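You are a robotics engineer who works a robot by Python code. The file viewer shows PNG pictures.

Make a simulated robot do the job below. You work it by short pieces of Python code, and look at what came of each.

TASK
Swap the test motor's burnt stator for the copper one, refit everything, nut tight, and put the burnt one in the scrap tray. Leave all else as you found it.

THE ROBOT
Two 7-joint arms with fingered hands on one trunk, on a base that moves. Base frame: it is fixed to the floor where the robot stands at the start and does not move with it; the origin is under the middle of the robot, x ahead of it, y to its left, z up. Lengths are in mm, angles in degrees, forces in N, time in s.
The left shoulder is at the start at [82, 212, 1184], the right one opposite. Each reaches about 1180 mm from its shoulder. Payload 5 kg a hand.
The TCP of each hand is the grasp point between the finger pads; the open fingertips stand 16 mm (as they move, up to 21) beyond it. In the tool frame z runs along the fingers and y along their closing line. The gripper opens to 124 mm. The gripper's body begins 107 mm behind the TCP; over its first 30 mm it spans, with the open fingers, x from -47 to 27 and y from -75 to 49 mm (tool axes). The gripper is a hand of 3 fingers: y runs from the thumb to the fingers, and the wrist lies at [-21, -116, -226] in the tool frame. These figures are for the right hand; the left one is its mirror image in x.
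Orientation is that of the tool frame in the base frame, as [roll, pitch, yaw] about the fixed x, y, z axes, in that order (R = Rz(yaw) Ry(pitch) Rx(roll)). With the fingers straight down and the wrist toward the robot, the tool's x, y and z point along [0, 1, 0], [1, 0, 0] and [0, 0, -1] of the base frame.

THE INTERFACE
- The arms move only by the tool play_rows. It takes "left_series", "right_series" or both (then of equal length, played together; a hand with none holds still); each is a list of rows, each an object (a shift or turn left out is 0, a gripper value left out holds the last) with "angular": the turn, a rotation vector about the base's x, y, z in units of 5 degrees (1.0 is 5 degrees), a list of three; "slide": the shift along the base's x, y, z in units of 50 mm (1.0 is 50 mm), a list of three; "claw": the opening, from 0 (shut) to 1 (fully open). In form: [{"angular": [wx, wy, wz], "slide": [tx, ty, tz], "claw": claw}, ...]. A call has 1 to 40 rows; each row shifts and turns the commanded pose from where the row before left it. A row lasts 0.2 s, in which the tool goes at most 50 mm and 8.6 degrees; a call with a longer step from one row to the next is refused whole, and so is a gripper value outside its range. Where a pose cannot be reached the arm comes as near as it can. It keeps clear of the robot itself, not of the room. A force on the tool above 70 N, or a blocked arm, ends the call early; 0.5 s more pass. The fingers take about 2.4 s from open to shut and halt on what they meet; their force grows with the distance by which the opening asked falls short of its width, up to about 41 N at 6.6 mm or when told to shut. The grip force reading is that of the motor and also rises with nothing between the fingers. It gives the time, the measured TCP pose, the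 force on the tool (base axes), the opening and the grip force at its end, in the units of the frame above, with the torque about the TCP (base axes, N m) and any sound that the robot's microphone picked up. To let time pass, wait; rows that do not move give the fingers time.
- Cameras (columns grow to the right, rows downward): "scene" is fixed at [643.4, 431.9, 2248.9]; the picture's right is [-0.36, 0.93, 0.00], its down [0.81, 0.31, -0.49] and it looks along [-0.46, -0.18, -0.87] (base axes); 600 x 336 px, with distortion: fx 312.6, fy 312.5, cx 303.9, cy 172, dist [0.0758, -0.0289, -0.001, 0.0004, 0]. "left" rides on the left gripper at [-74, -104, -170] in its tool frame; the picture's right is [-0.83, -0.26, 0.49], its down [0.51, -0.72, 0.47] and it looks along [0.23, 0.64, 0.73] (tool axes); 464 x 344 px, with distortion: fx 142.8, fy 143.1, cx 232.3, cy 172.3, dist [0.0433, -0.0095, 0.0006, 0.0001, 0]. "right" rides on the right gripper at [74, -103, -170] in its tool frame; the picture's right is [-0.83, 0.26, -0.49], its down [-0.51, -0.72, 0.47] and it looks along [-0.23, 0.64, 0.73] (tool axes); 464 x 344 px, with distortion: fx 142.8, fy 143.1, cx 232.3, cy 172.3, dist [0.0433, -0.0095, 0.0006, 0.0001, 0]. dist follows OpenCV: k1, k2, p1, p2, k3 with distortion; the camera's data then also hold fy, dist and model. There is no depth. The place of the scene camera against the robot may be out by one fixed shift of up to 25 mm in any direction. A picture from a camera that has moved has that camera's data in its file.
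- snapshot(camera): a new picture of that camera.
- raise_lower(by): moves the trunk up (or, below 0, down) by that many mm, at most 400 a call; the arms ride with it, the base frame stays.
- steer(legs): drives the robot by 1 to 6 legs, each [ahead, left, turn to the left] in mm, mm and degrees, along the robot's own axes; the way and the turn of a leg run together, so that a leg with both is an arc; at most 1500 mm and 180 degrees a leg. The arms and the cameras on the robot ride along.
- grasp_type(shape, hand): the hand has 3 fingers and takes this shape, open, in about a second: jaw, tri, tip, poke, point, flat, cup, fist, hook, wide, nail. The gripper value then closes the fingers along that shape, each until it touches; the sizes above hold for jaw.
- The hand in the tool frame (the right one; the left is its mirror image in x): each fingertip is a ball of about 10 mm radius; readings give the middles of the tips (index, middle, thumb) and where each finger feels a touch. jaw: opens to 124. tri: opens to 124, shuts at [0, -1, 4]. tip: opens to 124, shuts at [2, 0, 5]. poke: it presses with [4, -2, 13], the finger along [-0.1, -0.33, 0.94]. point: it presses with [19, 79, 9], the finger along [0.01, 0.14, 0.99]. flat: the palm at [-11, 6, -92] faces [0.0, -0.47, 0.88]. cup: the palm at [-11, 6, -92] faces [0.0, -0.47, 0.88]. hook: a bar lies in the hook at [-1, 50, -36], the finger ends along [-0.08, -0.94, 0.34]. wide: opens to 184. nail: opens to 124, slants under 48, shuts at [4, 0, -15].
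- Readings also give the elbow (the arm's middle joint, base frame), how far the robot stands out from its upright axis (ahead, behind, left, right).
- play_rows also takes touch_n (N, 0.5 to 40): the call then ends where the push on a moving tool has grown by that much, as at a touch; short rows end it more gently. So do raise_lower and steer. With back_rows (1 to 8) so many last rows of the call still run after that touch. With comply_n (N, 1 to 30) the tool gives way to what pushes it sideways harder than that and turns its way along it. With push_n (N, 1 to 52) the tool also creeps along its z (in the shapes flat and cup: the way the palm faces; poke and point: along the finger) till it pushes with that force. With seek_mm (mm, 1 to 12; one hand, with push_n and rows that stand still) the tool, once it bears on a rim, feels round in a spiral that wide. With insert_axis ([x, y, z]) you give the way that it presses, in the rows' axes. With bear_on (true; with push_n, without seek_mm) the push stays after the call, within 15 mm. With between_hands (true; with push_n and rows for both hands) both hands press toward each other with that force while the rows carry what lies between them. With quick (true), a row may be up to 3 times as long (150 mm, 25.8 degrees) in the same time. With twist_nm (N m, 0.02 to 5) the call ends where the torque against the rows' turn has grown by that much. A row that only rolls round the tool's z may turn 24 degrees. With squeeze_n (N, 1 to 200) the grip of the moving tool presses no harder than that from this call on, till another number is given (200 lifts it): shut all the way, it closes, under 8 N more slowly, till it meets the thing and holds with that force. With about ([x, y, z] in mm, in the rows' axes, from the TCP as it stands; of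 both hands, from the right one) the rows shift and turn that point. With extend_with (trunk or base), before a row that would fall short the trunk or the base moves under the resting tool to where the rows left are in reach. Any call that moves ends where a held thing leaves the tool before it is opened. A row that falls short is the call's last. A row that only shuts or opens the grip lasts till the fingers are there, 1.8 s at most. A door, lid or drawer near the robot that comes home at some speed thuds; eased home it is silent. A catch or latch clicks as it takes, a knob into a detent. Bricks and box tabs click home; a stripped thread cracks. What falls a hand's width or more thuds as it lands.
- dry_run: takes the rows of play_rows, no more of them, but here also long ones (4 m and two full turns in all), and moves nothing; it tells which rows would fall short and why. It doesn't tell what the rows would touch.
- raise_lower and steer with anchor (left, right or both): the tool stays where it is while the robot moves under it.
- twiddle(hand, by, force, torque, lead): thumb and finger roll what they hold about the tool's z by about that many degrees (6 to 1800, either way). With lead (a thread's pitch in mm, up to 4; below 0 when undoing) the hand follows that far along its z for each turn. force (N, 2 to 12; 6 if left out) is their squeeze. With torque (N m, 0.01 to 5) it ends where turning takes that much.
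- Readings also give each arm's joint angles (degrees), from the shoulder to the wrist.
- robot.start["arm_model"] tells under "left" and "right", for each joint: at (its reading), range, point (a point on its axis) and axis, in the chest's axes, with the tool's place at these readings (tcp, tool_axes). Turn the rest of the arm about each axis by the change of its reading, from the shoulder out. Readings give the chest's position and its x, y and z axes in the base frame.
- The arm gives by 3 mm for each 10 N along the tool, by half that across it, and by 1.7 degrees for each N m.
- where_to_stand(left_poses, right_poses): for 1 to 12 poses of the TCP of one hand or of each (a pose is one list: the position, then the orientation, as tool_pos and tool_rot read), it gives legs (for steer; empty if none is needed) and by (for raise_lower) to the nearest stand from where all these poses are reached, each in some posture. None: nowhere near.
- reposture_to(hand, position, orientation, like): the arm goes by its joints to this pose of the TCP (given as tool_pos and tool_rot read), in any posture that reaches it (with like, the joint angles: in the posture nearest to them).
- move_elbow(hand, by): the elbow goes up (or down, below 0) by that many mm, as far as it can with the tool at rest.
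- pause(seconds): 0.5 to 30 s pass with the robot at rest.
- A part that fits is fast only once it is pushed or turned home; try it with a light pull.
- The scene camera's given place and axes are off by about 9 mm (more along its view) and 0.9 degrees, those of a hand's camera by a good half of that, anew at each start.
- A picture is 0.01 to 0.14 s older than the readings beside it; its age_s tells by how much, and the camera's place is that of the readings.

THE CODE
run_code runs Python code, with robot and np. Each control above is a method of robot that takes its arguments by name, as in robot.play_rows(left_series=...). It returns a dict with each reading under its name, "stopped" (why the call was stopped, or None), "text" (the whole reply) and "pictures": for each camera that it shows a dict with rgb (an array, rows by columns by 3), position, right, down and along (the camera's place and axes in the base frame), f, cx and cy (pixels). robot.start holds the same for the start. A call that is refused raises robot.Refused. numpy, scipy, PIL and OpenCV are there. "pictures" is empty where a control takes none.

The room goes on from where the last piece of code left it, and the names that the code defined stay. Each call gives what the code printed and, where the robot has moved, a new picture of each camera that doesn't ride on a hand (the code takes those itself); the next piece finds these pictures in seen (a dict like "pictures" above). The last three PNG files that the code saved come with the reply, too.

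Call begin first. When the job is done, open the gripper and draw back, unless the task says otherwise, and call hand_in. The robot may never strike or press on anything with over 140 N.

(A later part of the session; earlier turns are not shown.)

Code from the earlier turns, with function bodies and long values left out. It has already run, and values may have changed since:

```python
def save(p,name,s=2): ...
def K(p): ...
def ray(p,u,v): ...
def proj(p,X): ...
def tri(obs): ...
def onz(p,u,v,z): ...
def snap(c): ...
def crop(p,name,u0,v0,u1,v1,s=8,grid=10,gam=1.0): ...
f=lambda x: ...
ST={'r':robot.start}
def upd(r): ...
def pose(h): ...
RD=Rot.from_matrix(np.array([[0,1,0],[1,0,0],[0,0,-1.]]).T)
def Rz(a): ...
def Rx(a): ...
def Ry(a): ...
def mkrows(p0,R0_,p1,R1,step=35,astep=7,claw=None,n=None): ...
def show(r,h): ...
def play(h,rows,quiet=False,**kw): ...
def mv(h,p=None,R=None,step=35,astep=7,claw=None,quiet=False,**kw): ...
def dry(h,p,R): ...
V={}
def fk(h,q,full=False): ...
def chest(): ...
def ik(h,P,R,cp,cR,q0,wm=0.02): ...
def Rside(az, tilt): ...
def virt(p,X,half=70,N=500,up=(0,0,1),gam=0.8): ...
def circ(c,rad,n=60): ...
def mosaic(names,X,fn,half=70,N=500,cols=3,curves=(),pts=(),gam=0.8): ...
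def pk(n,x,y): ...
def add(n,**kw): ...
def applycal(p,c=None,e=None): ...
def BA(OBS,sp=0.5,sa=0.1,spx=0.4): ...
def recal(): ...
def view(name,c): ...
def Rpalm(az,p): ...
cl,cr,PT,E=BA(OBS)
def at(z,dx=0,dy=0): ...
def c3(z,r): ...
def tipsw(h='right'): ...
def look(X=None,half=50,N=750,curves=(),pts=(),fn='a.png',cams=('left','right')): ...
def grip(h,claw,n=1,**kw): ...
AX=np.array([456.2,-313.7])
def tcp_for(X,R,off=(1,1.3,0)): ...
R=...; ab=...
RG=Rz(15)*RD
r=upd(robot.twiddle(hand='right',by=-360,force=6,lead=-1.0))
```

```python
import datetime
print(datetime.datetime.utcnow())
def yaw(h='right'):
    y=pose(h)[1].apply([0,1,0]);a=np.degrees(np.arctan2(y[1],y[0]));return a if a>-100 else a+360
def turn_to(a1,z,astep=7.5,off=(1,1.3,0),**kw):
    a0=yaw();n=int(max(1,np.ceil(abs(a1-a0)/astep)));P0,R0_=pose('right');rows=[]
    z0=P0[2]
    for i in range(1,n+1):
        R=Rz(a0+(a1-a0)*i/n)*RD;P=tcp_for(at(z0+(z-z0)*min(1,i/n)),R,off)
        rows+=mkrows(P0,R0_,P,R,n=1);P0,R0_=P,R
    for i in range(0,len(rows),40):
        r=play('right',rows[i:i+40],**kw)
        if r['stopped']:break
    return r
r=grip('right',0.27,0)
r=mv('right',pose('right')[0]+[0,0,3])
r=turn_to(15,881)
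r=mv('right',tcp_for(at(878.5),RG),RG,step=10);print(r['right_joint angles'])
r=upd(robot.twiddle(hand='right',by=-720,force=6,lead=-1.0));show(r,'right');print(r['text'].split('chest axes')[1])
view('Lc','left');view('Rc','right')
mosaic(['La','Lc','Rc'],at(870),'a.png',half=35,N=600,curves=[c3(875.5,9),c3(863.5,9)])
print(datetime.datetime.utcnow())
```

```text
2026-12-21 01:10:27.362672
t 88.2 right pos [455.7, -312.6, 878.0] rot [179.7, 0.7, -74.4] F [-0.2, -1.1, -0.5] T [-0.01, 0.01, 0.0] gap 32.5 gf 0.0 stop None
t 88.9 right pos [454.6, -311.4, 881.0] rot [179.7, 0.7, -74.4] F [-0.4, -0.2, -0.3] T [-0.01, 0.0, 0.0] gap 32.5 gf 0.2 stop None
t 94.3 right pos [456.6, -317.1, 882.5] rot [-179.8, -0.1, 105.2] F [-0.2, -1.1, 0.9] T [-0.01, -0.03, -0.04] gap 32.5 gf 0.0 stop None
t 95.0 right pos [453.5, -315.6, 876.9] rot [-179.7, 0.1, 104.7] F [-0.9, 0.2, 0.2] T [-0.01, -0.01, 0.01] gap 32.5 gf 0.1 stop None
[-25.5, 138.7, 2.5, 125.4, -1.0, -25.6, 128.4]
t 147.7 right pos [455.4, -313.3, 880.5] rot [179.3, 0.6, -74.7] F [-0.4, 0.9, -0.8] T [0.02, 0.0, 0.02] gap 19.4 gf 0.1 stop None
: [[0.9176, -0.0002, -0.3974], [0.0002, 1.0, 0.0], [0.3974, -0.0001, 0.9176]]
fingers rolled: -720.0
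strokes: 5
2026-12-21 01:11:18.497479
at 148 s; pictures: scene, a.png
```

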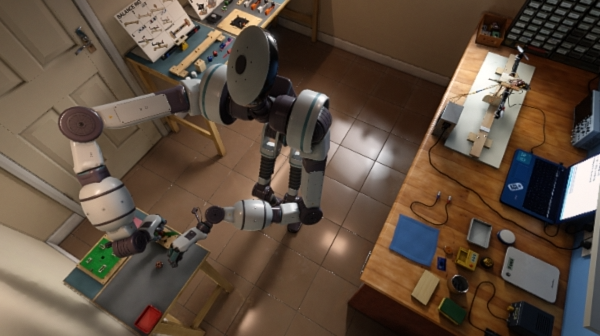

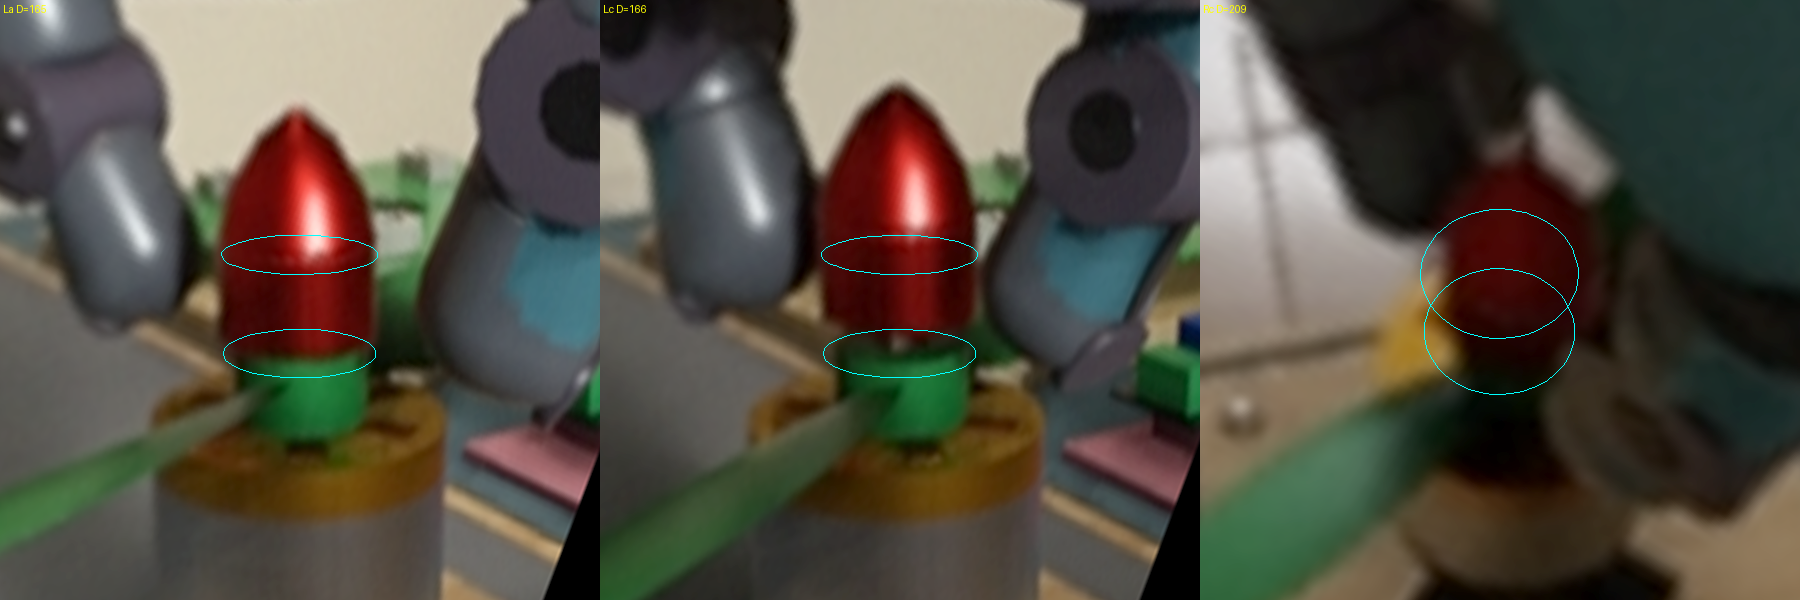

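```python
r=grip('right',0.27,0)
r=turn_to(15,883)
r=mv('right',tcp_for(at(881),RG),RG,step=10);print(r['right_joint angles'])
r=upd(robot.twiddle(hand='right',by=-720,force=6,lead=-1.0));show(r,'right');print(r['text'].split('chest axes')[1])
view('Ld','left');view('Rd','right')
mosaic(['La','Ld','Rd'],at(870),'a.png',half=35,N=600,curves=[c3(875.5,9),c3(863.5,9)])
```

```text
t 148.6 right pos [455.4, -313.3, 880.6] rot [179.3, 0.6, -74.7] F [0.3, -0.1, -0.3] T [-0.01, 0.01, 0.01] gap 31.5 gf 0.1 stop None
t 154.0 right pos [456.0, -313.1, 883.1] rot [-179.9, 0.0, 105.0] F [-0.3, 0.0, 0.5] T [-0.01, -0.01, 0.0] gap 31.9 gf 0.0 stop None
t 154.7 right pos [453.8, -315.4, 882.3] rot [-179.9, 0.1, 105.1] F [-0.3, 0.0, -0.8] T [-0.01, 0.01, 0.02] gap 31.9 gf 0.1 stop None
[-24.4, 137.9, 2.5, 125.6, 0.2, -25.0, 126.1]
t 180.7 right pos [456.8, -312.1, 887.7] rot [179.9, 0.3, 55.2] F [-0.7, 0.3, -0.7] T [0.01, -0.01, -0.01] gap 14.9 gf 5.5 stop it has come off its thread and is still held
: [[0.9209, -0.0002, -0.3897], [0.0002, 1.0, -0.0001], [0.3897, 0.0, 0.9209]]
fingers rolled: -490.0
strokes: 3
stopped: it has come off its thread and is still held
at 181 s; pictures: scene, a.png
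```

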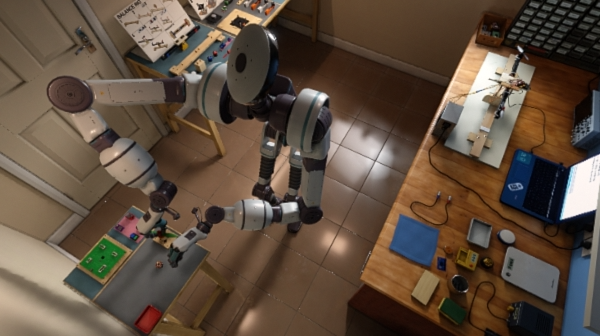

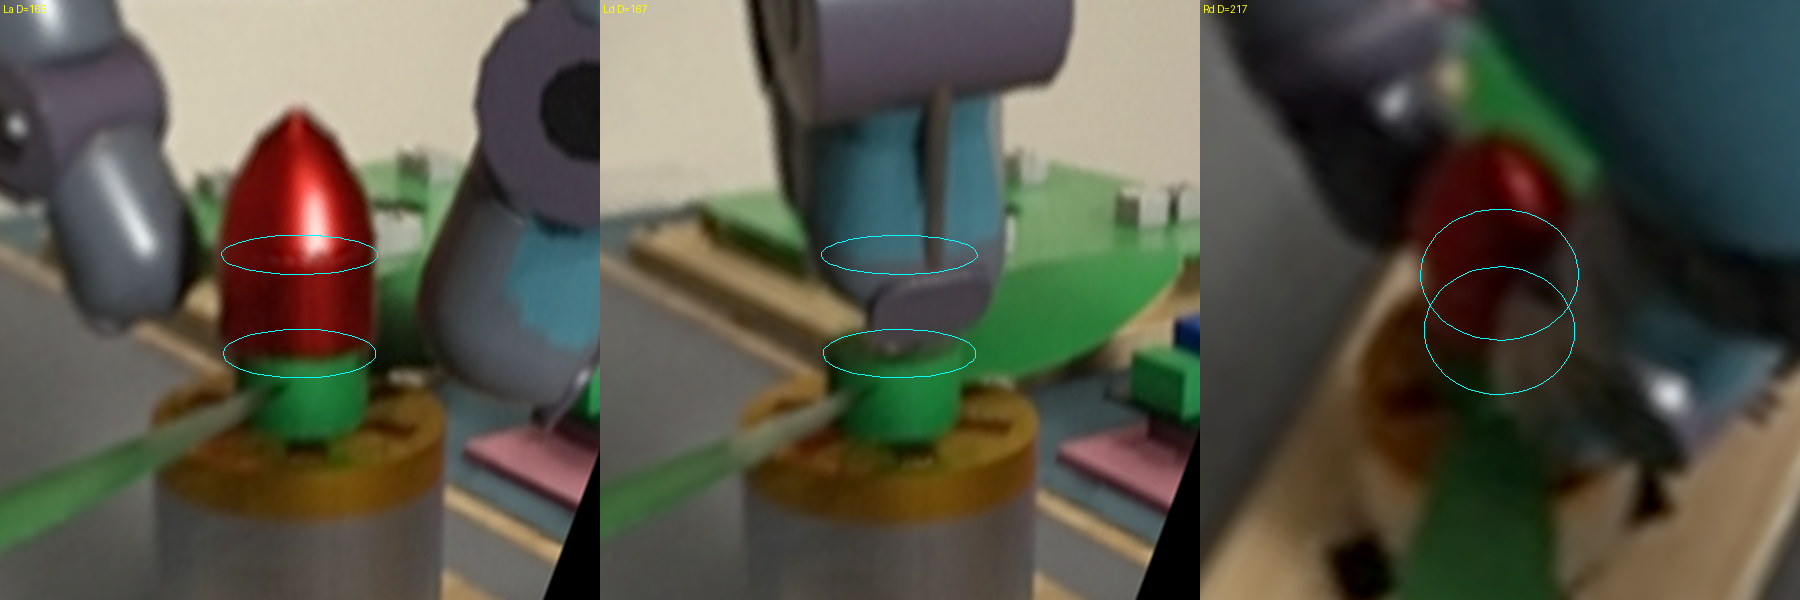

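```python
print(ST['r'].get('right_touch'),ST['r']['right_fingertips'])
r=grip('right',0,1,squeeze_n=8)
NUT0=pose('right')
r=mv('right',pose('right')[0]+[0,0,8],step=2,touch_n=4)
r=mv('right',pose('right')[0]+[0,0,17],step=5,touch_n=4)
r=turn_to(30,915)
print(r.get('right_touch'))
look(at(885),half=45,pts=[pose('right')[0]])
```

```text
[[3.0, 9.2, 4.5], None, [-0.3, -7.3, 1.4]] [[2.8, 15.5, 4.8], [-13.4, -2.8, -70.7], [0.4, -16.5, 3.0]]
t 181.2 right pos [456.8, -312.2, 887.6] rot [179.9, 0.3, 55.2] F [-0.2, -0.2, -0.2] T [0.03, 0.0, -0.01] gap 12.1 gf 8.3 stop None
t 182.4 right pos [456.1, -312.2, 896.7] rot [179.9, 0.3, 55.2] F [-0.4, -1.2, -0.6] T [0.03, 0.02, 0.0] gap 11.9 gf 7.7 stop None
t 183.6 right pos [454.7, -311.7, 913.4] rot [179.9, 0.3, 55.2] F [-0.2, -0.4, -0.7] T [0.0, 0.04, -0.01] gap 11.9 gf 8.0 stop None
t 185.9 right pos [457.4, -315.4, 915.5] rot [-179.8, 0.3, 120.3] F [-0.4, -1.0, 0.4] T [-0.01, -0.01, -0.02] gap 11.8 gf 8.1 stop None
[[2.6, 9.2, 5.0], None, [-0.1, -8.4, 2.8]]
at 186 s; pictures: scene, a.png
```

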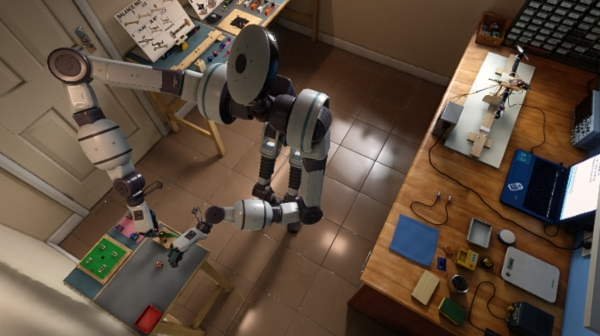

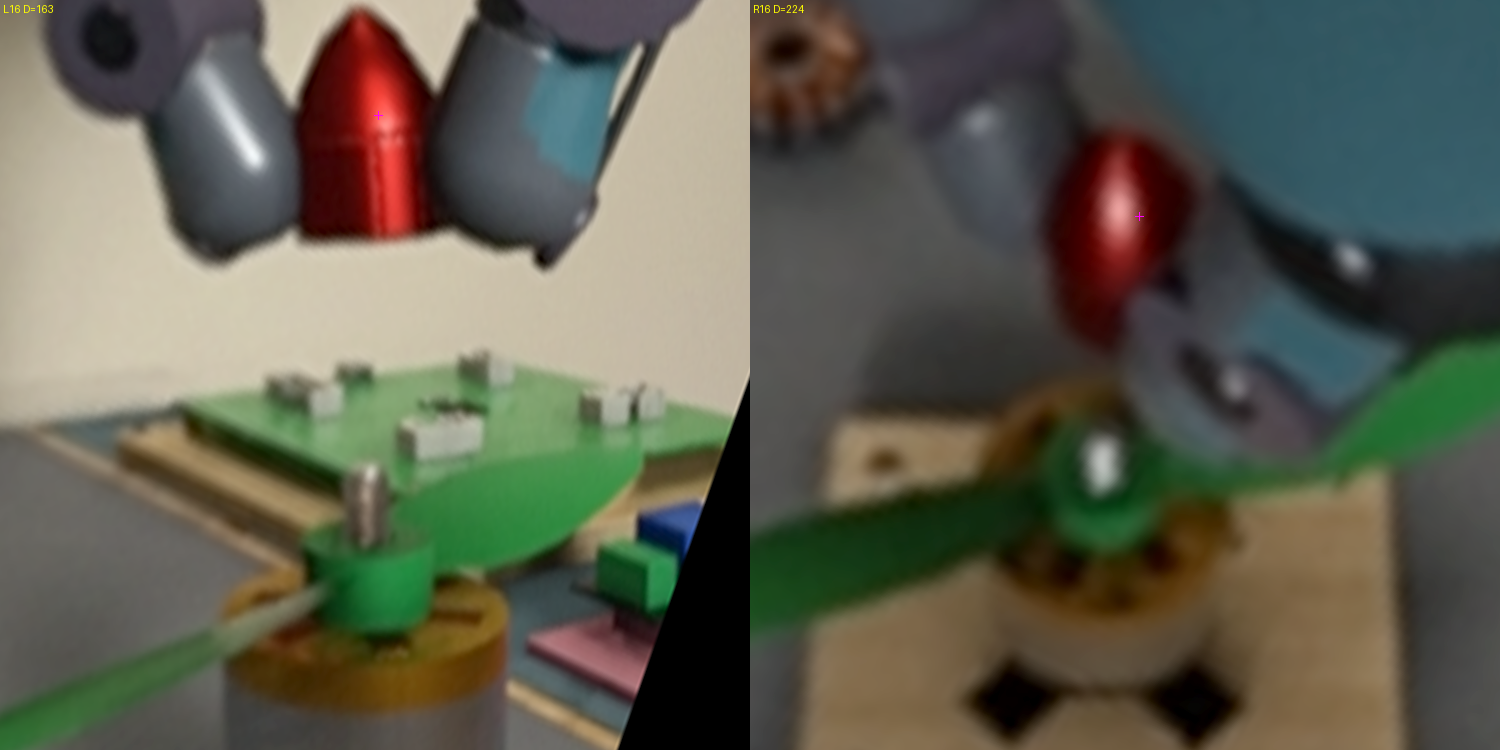

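```python
RP=Rz(20)*RD
NP=np.array([620,-370.])
print(dry('right',[*NP,930],RP))
r=mv('right',[*NP,930],RP,step=25)
r=mv('right',[*NP,835],RP,step=25,touch_n=4)
print(r['right_joint angles'])
r=mv('right',[*NP,805],RP,step=2,touch_n=2)
print(r.get('right_touch'),r['right_fingertips'])
look([*NP,815],half=45,pts=[pose('right')[0]])
```

```text
every row is in reach
right fingertips at the last pose, as now bent (base frame): [[634.0, -363.0, 924.0], [621.0, -384.0, 1000.0], [604.0, -376.0, 926.0]]
t 187.8 right pos [619.2, -370.2, 930.9] rot [179.8, 0.0, 110.1] F [0.4, -0.8, 0.7] T [0.0, -0.01, 0.01] gap 11.8 gf 7.8 stop None
t 192.1 right pos [621.6, -370.3, 834.4] rot [179.9, -0.1, 109.6] F [0.4, -0.5, 0.0] T [-0.01, 0.0, 0.01] gap 11.8 gf 7.7 stop None
[-43.1, 134.2, 21.5, 95.2, -133.8, 6.9, -108.6]
t 194.6 right pos [619.7, -370.4, 816.5] rot [179.8, -0.1, 110.0] F [0.2, 0.0, 0.6] T [-0.02, -0.01, 0.0] gap 12.0 gf 8.0 stop stopped in row 10 (right hand): the force on the tool changed by as much as was asked; the commanded pose now lies on the row's line, as far along as the tool got
[[1.7, 10.2, 5.0], None, [0.0, -8.6, 3.4]] [[2.5, 16.1, 5.7], [-13.4, -2.8, -70.7], [0.0, -16.5, 3.2]]
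at 195 s; pictures: scene, a.png
```

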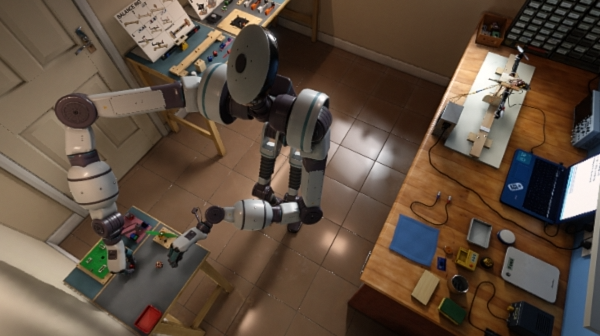

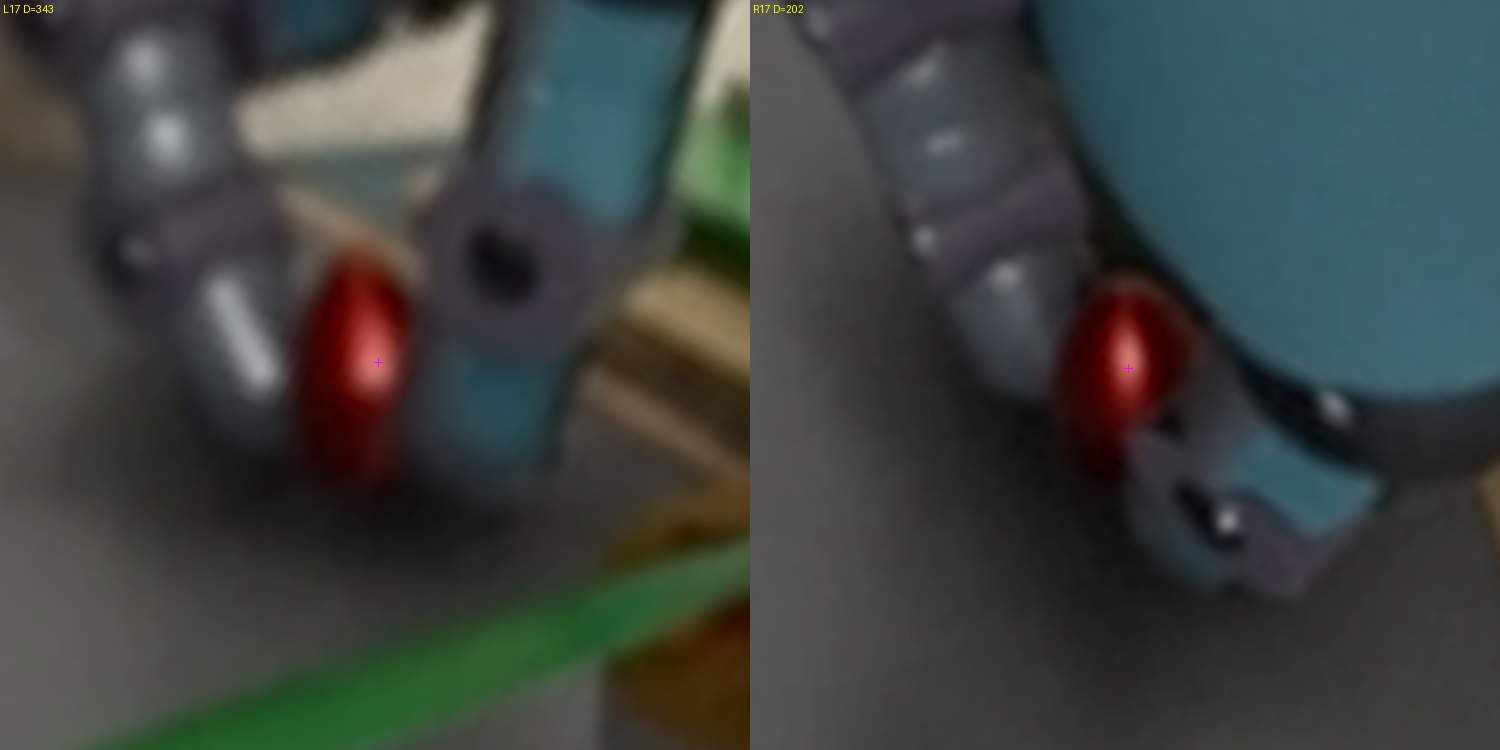

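```python
def step(h,d,n=3,quiet=False,**kw):
    r=play(h,[{'slide':(np.array(d,float)/50).tolist()}]+[{}]*n,quiet=True,**kw)
    if not quiet: print(h,r[h+'_tool_pos'],r[h+'_tool_rot'],'Fm',r.get(h+'_mean force'),'T',r[h+'_torque'],'gap',r[h+'_finger_gap'],'gf',r[h+'_grasp_force'],'touch',r.get(h+'_touch'),r['stopped'] or '',sounds(r))
    return r
def sounds(r): return [l for l in r['text'].split('\n') if any(w in l.lower() for w in ['sound','heard','click','thud','crack'])] or ''
for i in range(3):
    r=step('right',[0,0,-0.8])
    if r['right_mean force'][2]>2:break
```

```text
right [619.8, -370.3, 816.3] [179.8, -0.1, 110.0] Fm [-0.29, 0.29, 1.71] T [0.06, -0.05, -0.01] gap 12.0 gf 8.4 touch [[3.5, 11.9, 6.7], None, [0.6, -7.1, 3.1]]  
right [619.7, -370.3, 816.3] [179.8, -0.1, 110.0] Fm [0.34, -0.21, 2.23] T [0.03, -0.06, 0.0] gap 12.0 gf 7.8 touch [[2.7, 12.1, 8.5], None, [-0.2, -8.4, 2.8]]
at 196 s; pictures: scene
```

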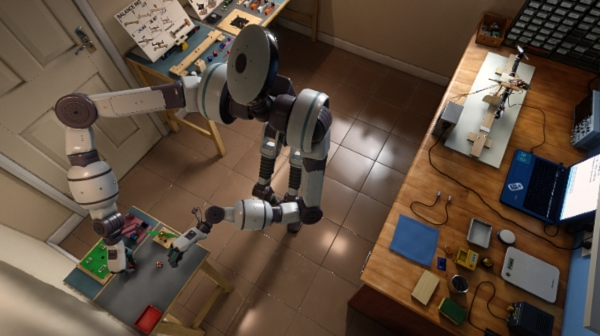

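```python
r=step('right',[0,0,1.2])
r=play('right',[{'claw':c} for c in [0.12,0.15,0.18,0.22,0.26]]+[{}]*2);print(sounds(r))
r=mv('right',pose('right')[0]+[0,0,45],step=8)
look([*NP,815],half=45,curves=[circ([*NP,800],9)])
```

```text
right [619.6, -370.3, 816.4] [179.8, -0.1, 110.0] Fm [0.02, -0.4, 0.64] T [0.02, -0.01, 0.05] gap 12.0 gf 7.9 touch [[3.3, 10.4, 5.2], None, [0.2, -8.1, 3.4]]  
t 200.0 right pos [619.7, -370.4, 816.3] rot [179.8, -0.1, 110.0] F [0.1, -0.4, 0.4] T [-0.01, 0.03, -0.07] gap 31.1 gf 0.1 stop None

t 201.7 right pos [620.2, -370.7, 861.5] rot [179.8, -0.1, 110.0] F [-0.5, -0.1, -0.5] T [-0.03, -0.02, 0.01] gap 31.2 gf 0.1 stop None
at 202 s; pictures: scene, a.png
```

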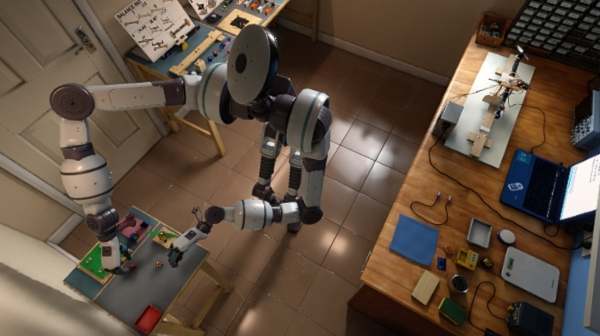

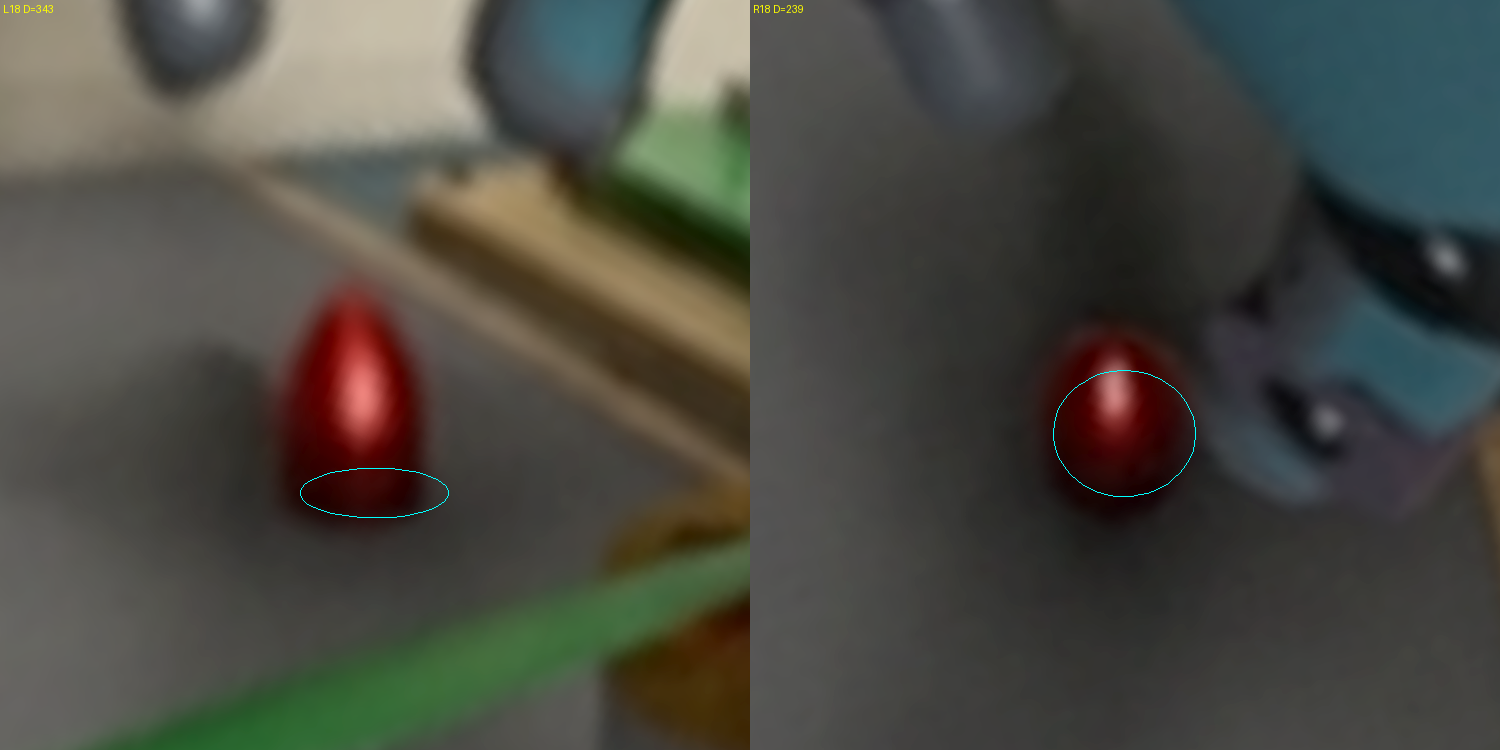

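```python
r=mv('right',[620,-370,930],RP)
r=mv('right',at(930),RP);print(r['right_joint angles'])
ns=look(at(860),half=95,N=750,fn='b.png',curves=[circ(at(860.5),75.3)])
r=upd(robot.grasp_type(shape='nail',hand='right'))
for c in [0.3,0.22,0.12]:
    r=grip('right',c,2);print(c,r['right_fingertips'])
r=mv('right',at(895),RP,touch_n=3)
look(at(880),half=45,pts=list(tipsw())+[pose('right')[0]])
```

```text
t 202.5 right pos [617.2, -369.6, 931.3] rot [180.0, -0.1, 110.0] F [-0.3, 0.0, 0.3] T [-0.04, -0.05, 0.01] gap 31.2 gf 0.0 stop None
t 204.0 right pos [457.9, -313.8, 927.3] rot [-179.9, 0.1, 109.9] F [1.0, 0.5, 0.2] T [0.0, 0.0, 0.0] gap 31.2 gf 0.0 stop None
[-21.3, 121.4, 13.3, 126.1, -141.0, 25.2, -105.9]
t 207.2 right pos [458.0, -313.3, 927.1] rot [-179.8, 0.0, 109.9] F [-1.4, -0.3, 0.9] T [-0.01, -0.02, -0.03] gap 37.1 gf 0.1 stop None
0.3 [[4.5, 27.6, -14.9], [-13.8, -3.5, -55.5], [3.2, -28.8, -15.5]]
t 208.8 right pos [458.0, -313.3, 927.1] rot [-179.8, 0.0, 109.9] F [-0.8, 0.0, -1.0] T [0.03, -0.02, 0.03] gap 26.3 gf 0.1 stop None
0.22 [[5.3, 23.5, -14.1], [-13.2, -4.3, -57.3], [3.1, -23.9, -15.8]]
t 210.2 right pos [458.0, -313.3, 927.1] rot [-179.8, 0.0, 109.9] F [0.3, 0.3, 0.1] T [-0.01, 0.01, -0.02] gap 14.7 gf 0.0 stop None
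0.12 [[5.7, 17.1, -13.9], [-13.2, -4.3, -57.3], [2.9, -19.4, -16.1]]
t 212.0 right pos [456.3, -314.9, 896.8] rot [-179.8, 0.0, 109.9] F [0.6, -0.1, 0.6] T [-0.02, 0.03, 0.03] gap 14.7 gf 0.1 stop None
at 212 s; pictures: scene, b.png, a.png
```

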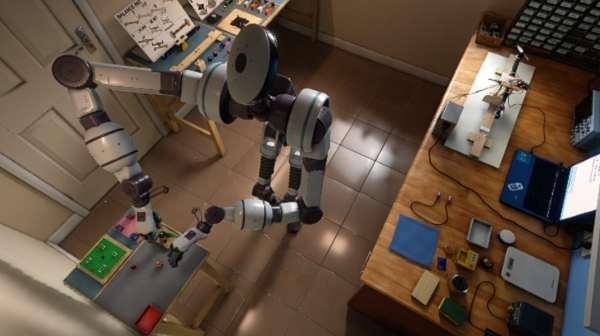

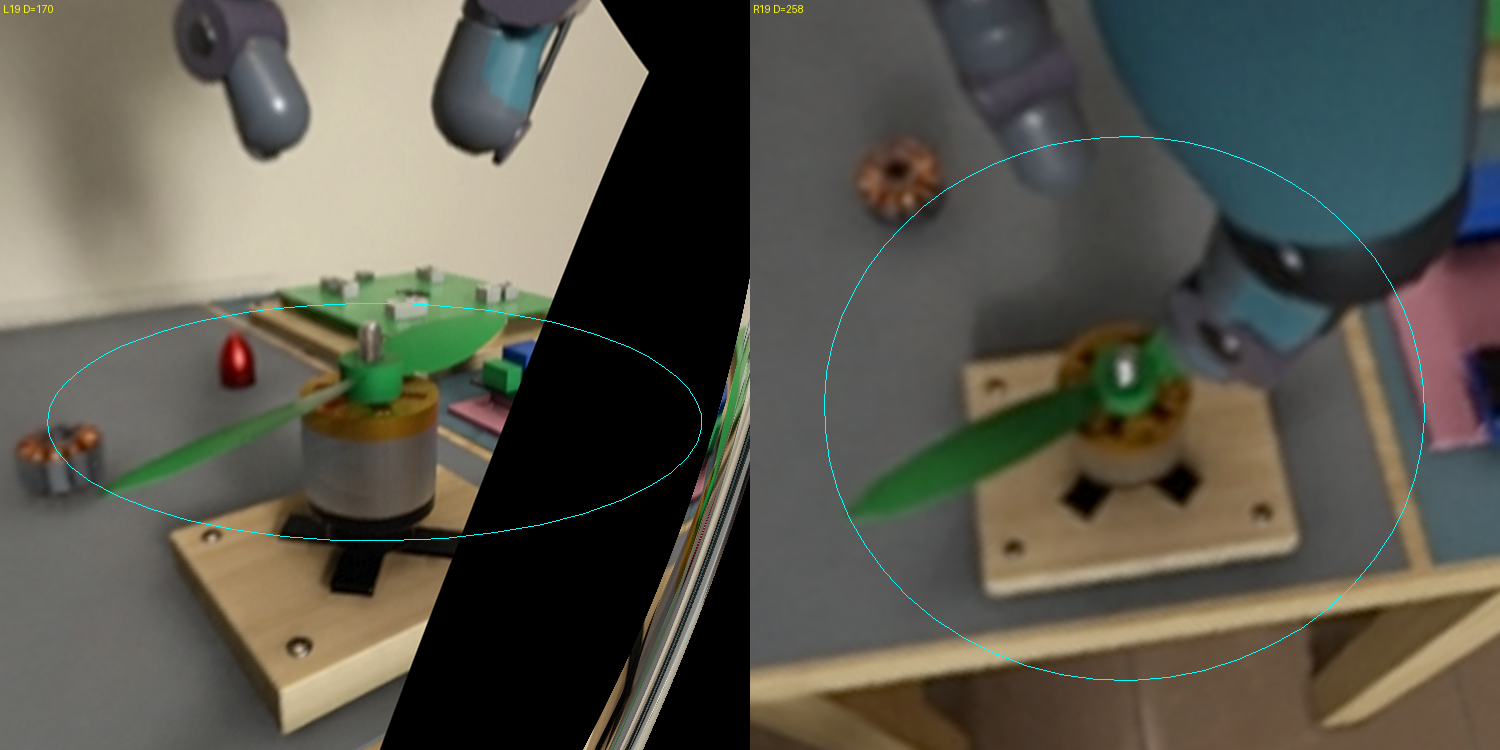

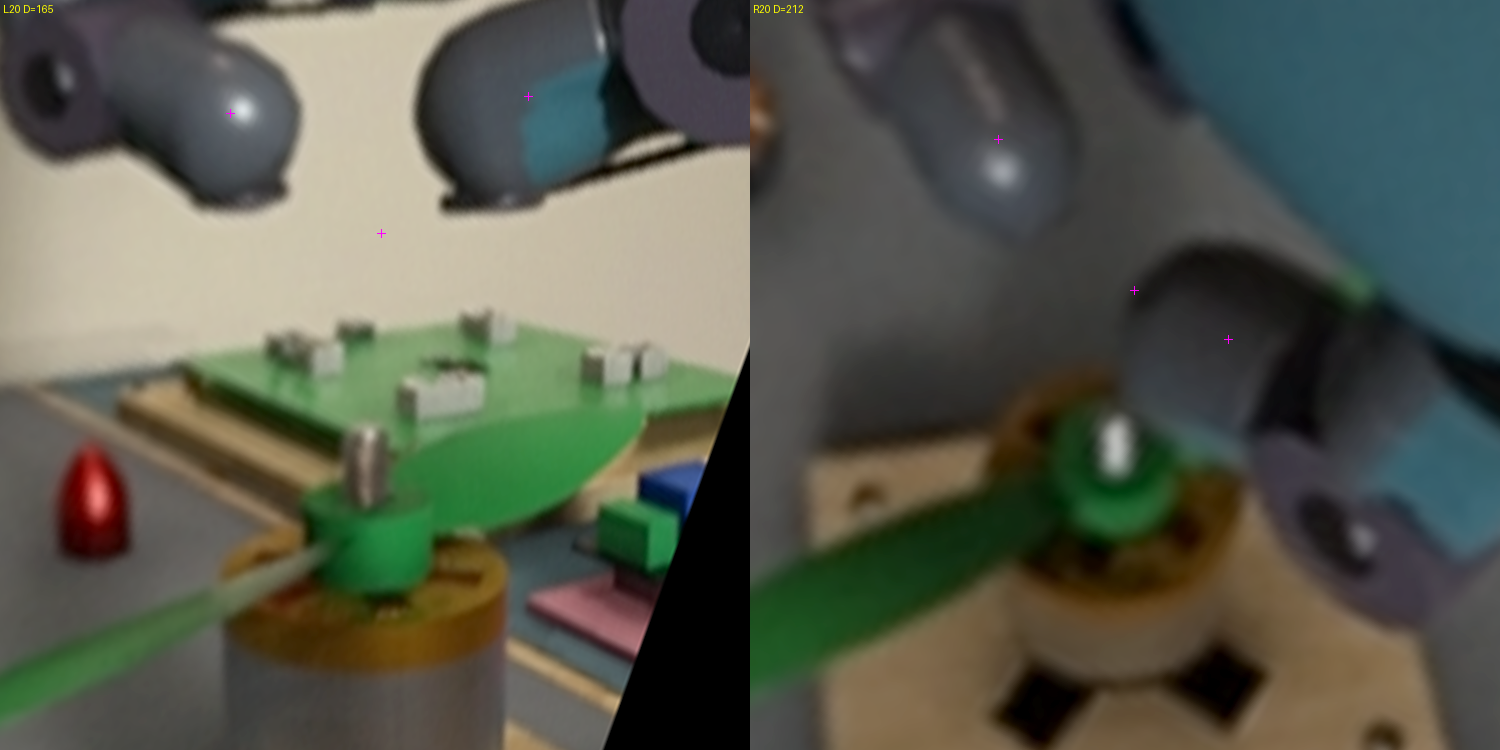

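```python
v=virt(V['R19'],at(860),95,750);u,w=v['back'](850-750,516);T=onz(V['R19'],u,w,860.5);print(T,np.degrees(np.arctan2(T[1]-AX[1],T[0]-AX[0])))
v=virt(V['L19'],at(860),95,750);u,w=v['back'](106,490);T=onz(V['L19'],u,w,860.5);print(T,np.degrees(np.arctan2(T[1]-AX[1],T[0]-AX[0])))
ang=np.degrees(np.arctan2(T[1]-AX[1],T[0]-AX[0]))-90
RH=Rz(ang)*RD;OFFN=(4.2,-0.5,0)
def goto(P,R,tol=0.5,n=3,h='right',**kw):
    for i in range(n):
        p,r_=pose(h)
        if np.linalg.norm(p-P)<tol and (R*r_.inv()).magnitude()<0.006:break
        r=mv(h,P,R,step=10,quiet=True,**kw)
        if r['stopped']:print(r['stopped']);break
    show(ST['r'],h);return ST['r']
r=grip('right',0.19,1)
goto(tcp_for(at(875),RH,OFFN),RH)
r=mv('right',pose('right')[0]*[1,1,0]+[0,0,858],step=3,touch_n=2.5)
look(at(862),half=35,pts=list(tipsw())+[pose('right')[0]],curves=[c3(865,7.5),c3(855,7.5)])
```

```text
[ 438.82474339 -240.73435617  860.5       ] 103.39434383854635
[ 441.27163684 -239.95634699  860.5       ] 101.44406852050098
t 212.9 right pos [455.8, -315.1, 896.5] rot [-179.8, 0.0, 109.9] F [0.2, 0.0, -0.1] T [0.04, 0.03, 0.03] gap 22.3 gf 0.0 stop None
t 215.0 right pos [458.3, -317.1, 876.6] rot [-179.9, 0.0, 101.5] F [0.1, -0.1, 0.1] T [0.0, 0.04, -0.02] gap 22.3 gf 0.1 stop None
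t 216.7 right pos [458.5, -316.9, 857.2] rot [-179.8, 0.0, 101.5] F [0.3, 0.5, 0.6] T [0.03, 0.01, 0.0] gap 22.3 gf 0.1 stop None
at 217 s; pictures: scene, a.png
```

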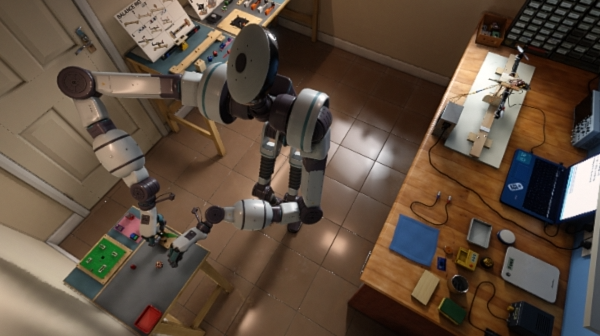

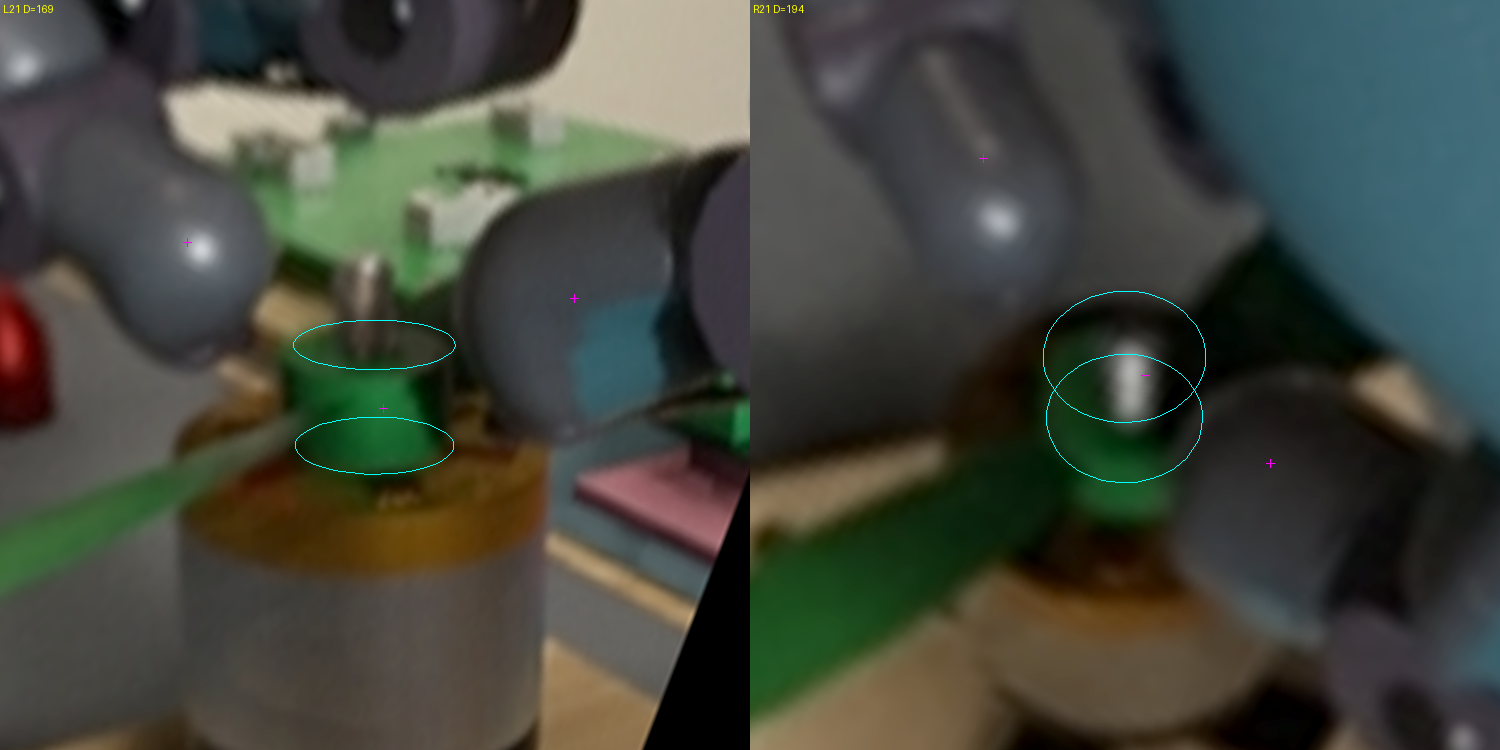

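```python
mosaic(['R11','R16','R19','R20','R21','L21'],at(835),'a.png',half=60,N=600,curves=[c3(855,17.5),c3(865,7.5)],pts=[PT[k_] for k_ in 'ABCDabc'])
```

```text
at 217 s; pictures: a.png
```

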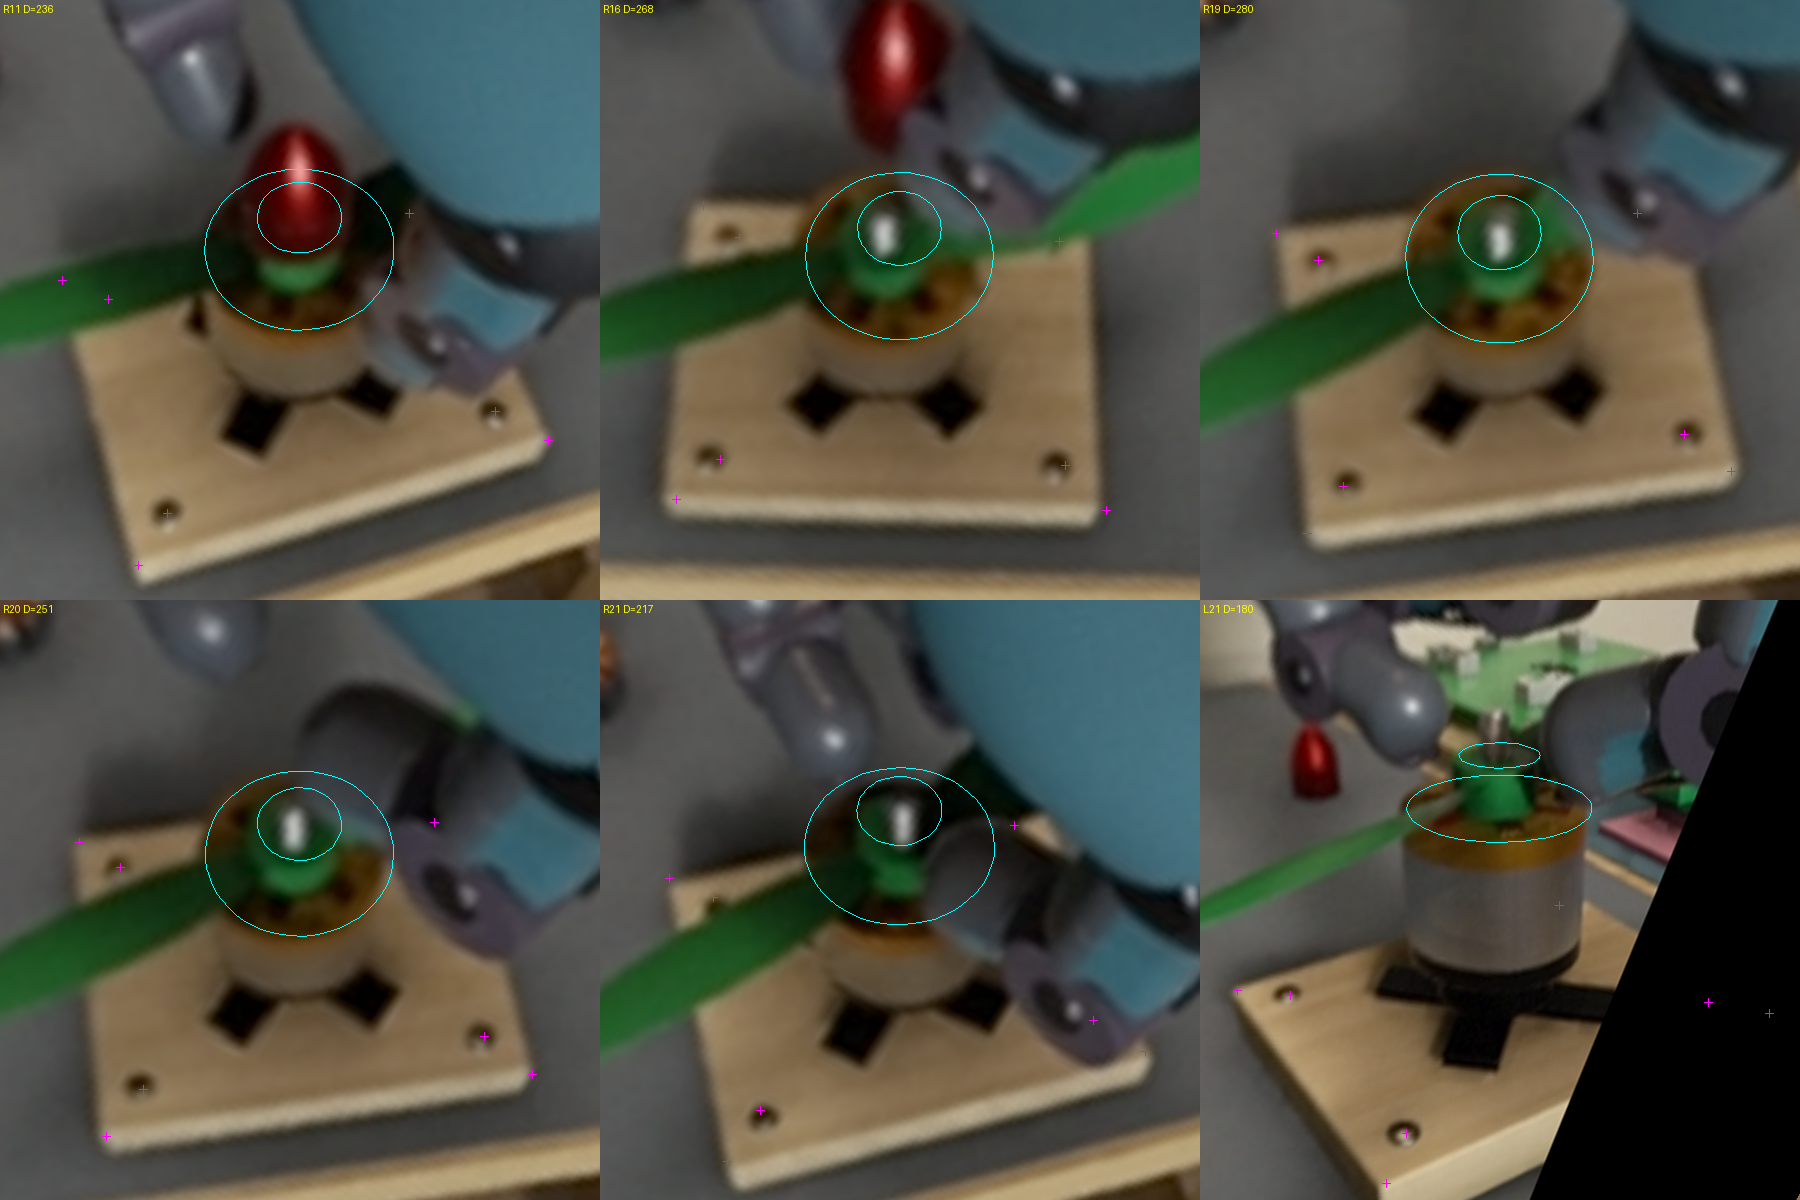

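```python
AX=np.array([455.8,-313.4])
r=step('right',[-0.8,-0.3,0],1)
r=mv('right',pose('right')[0]+[0,0,-10],step=1.5,touch_n=2)
r=step('right',[0,0,0],3)
look(at(862),half=35,fn='b.png')
```

```text
right [456.6, -316.6, 856.9] [-179.9, 0.0, 101.5] Fm None T [0.01, 0.02, -0.04] gap 22.3 gf 0.0 touch None  
t 218.9 right pos [456.4, -318.1, 850.8] rot [-179.9, 0.0, 101.5] F [-0.8, -0.8, 0.9] T [0.01, -0.02, -0.01] gap 22.4 gf 0.0 stop stopped in row 6 (right hand): the force on the tool changed by as much as was asked; the commanded pose now lies on the row's line, as far along as the tool got
right [456.5, -318.1, 850.7] [-179.9, 0.0, 101.5] Fm [-0.04, 0.1, 0.46] T [-0.04, -0.03, 0.0] gap 23.5 gf 0.2 touch None
at 220 s; pictures: scene, b.png
```

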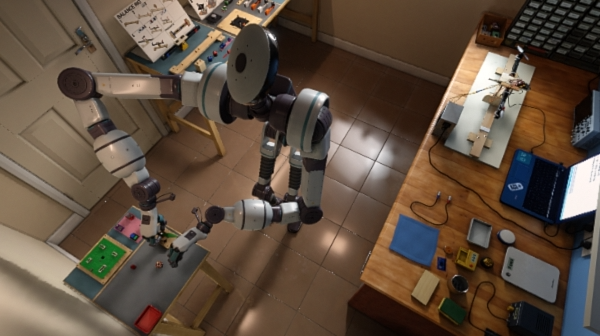

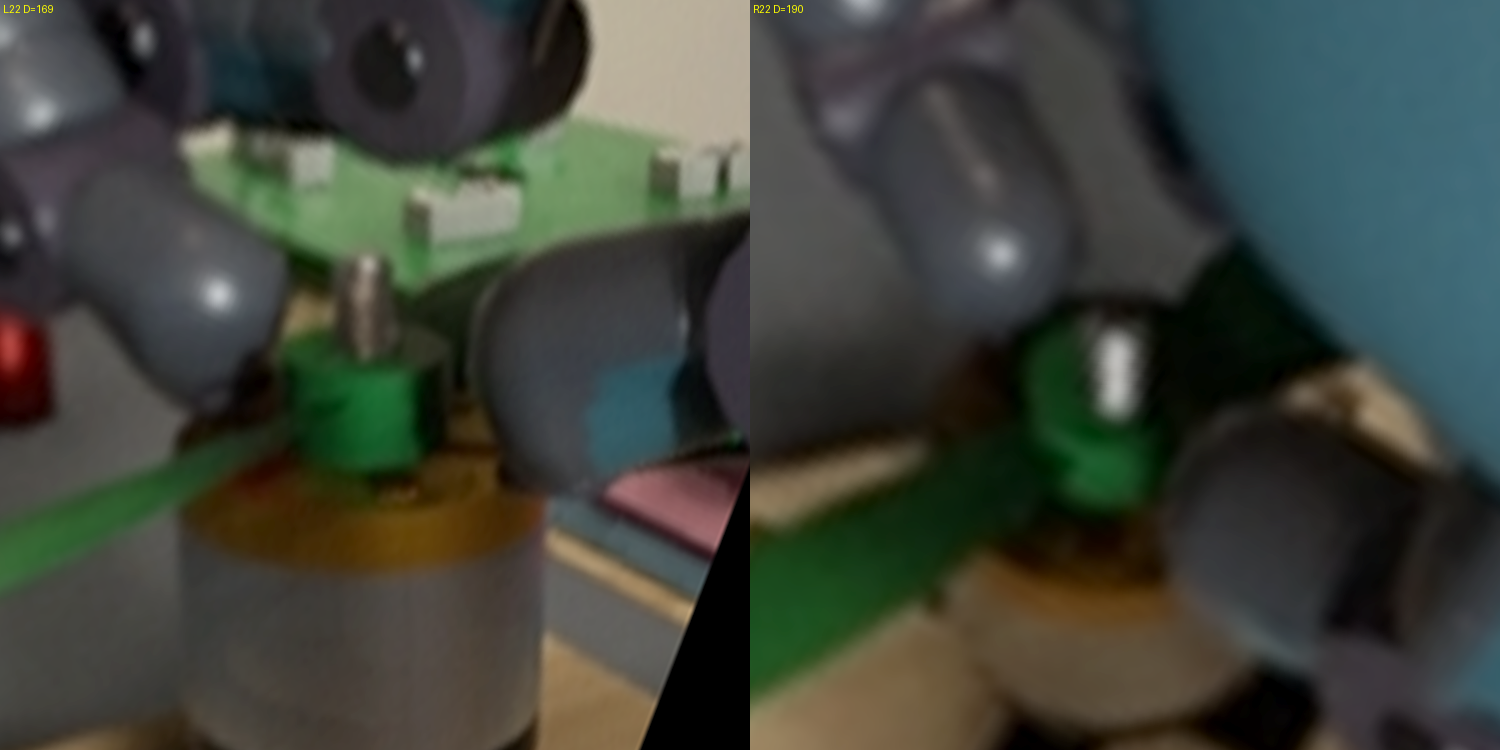

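```python
r=step('right',[0.3,0.7,0],1)
r=grip('right',0,3,squeeze_n=5,push_n=1.5)
print(r['right_fingertips'],r.get('right_touch'),r['right_mean force'])
look(at(862),half=35,fn='b.png')
```

```text
right [456.5, -318.1, 850.7] [-179.9, 0.0, 101.5] Fm None T [-0.02, 0.0, -0.02] gap 24.4 gf 0.2 touch None  
t 222.5 right pos [456.5, -317.2, 851.3] rot [-179.8, -0.1, 101.4] F [2.4, 0.0, 1.8] T [-0.01, 0.03, -0.03] gap 10.9 gf 5.0 stop None
[[6.4, 13.6, -15.3], [-12.9, -4.4, -68.2], [2.9, -17.0, -16.9]] [[5.9, 7.8, -11.8], None, [4.5, -8.8, -13.9]] [2.25, -0.02, 2.04]
at 223 s; pictures: scene, b.png
```

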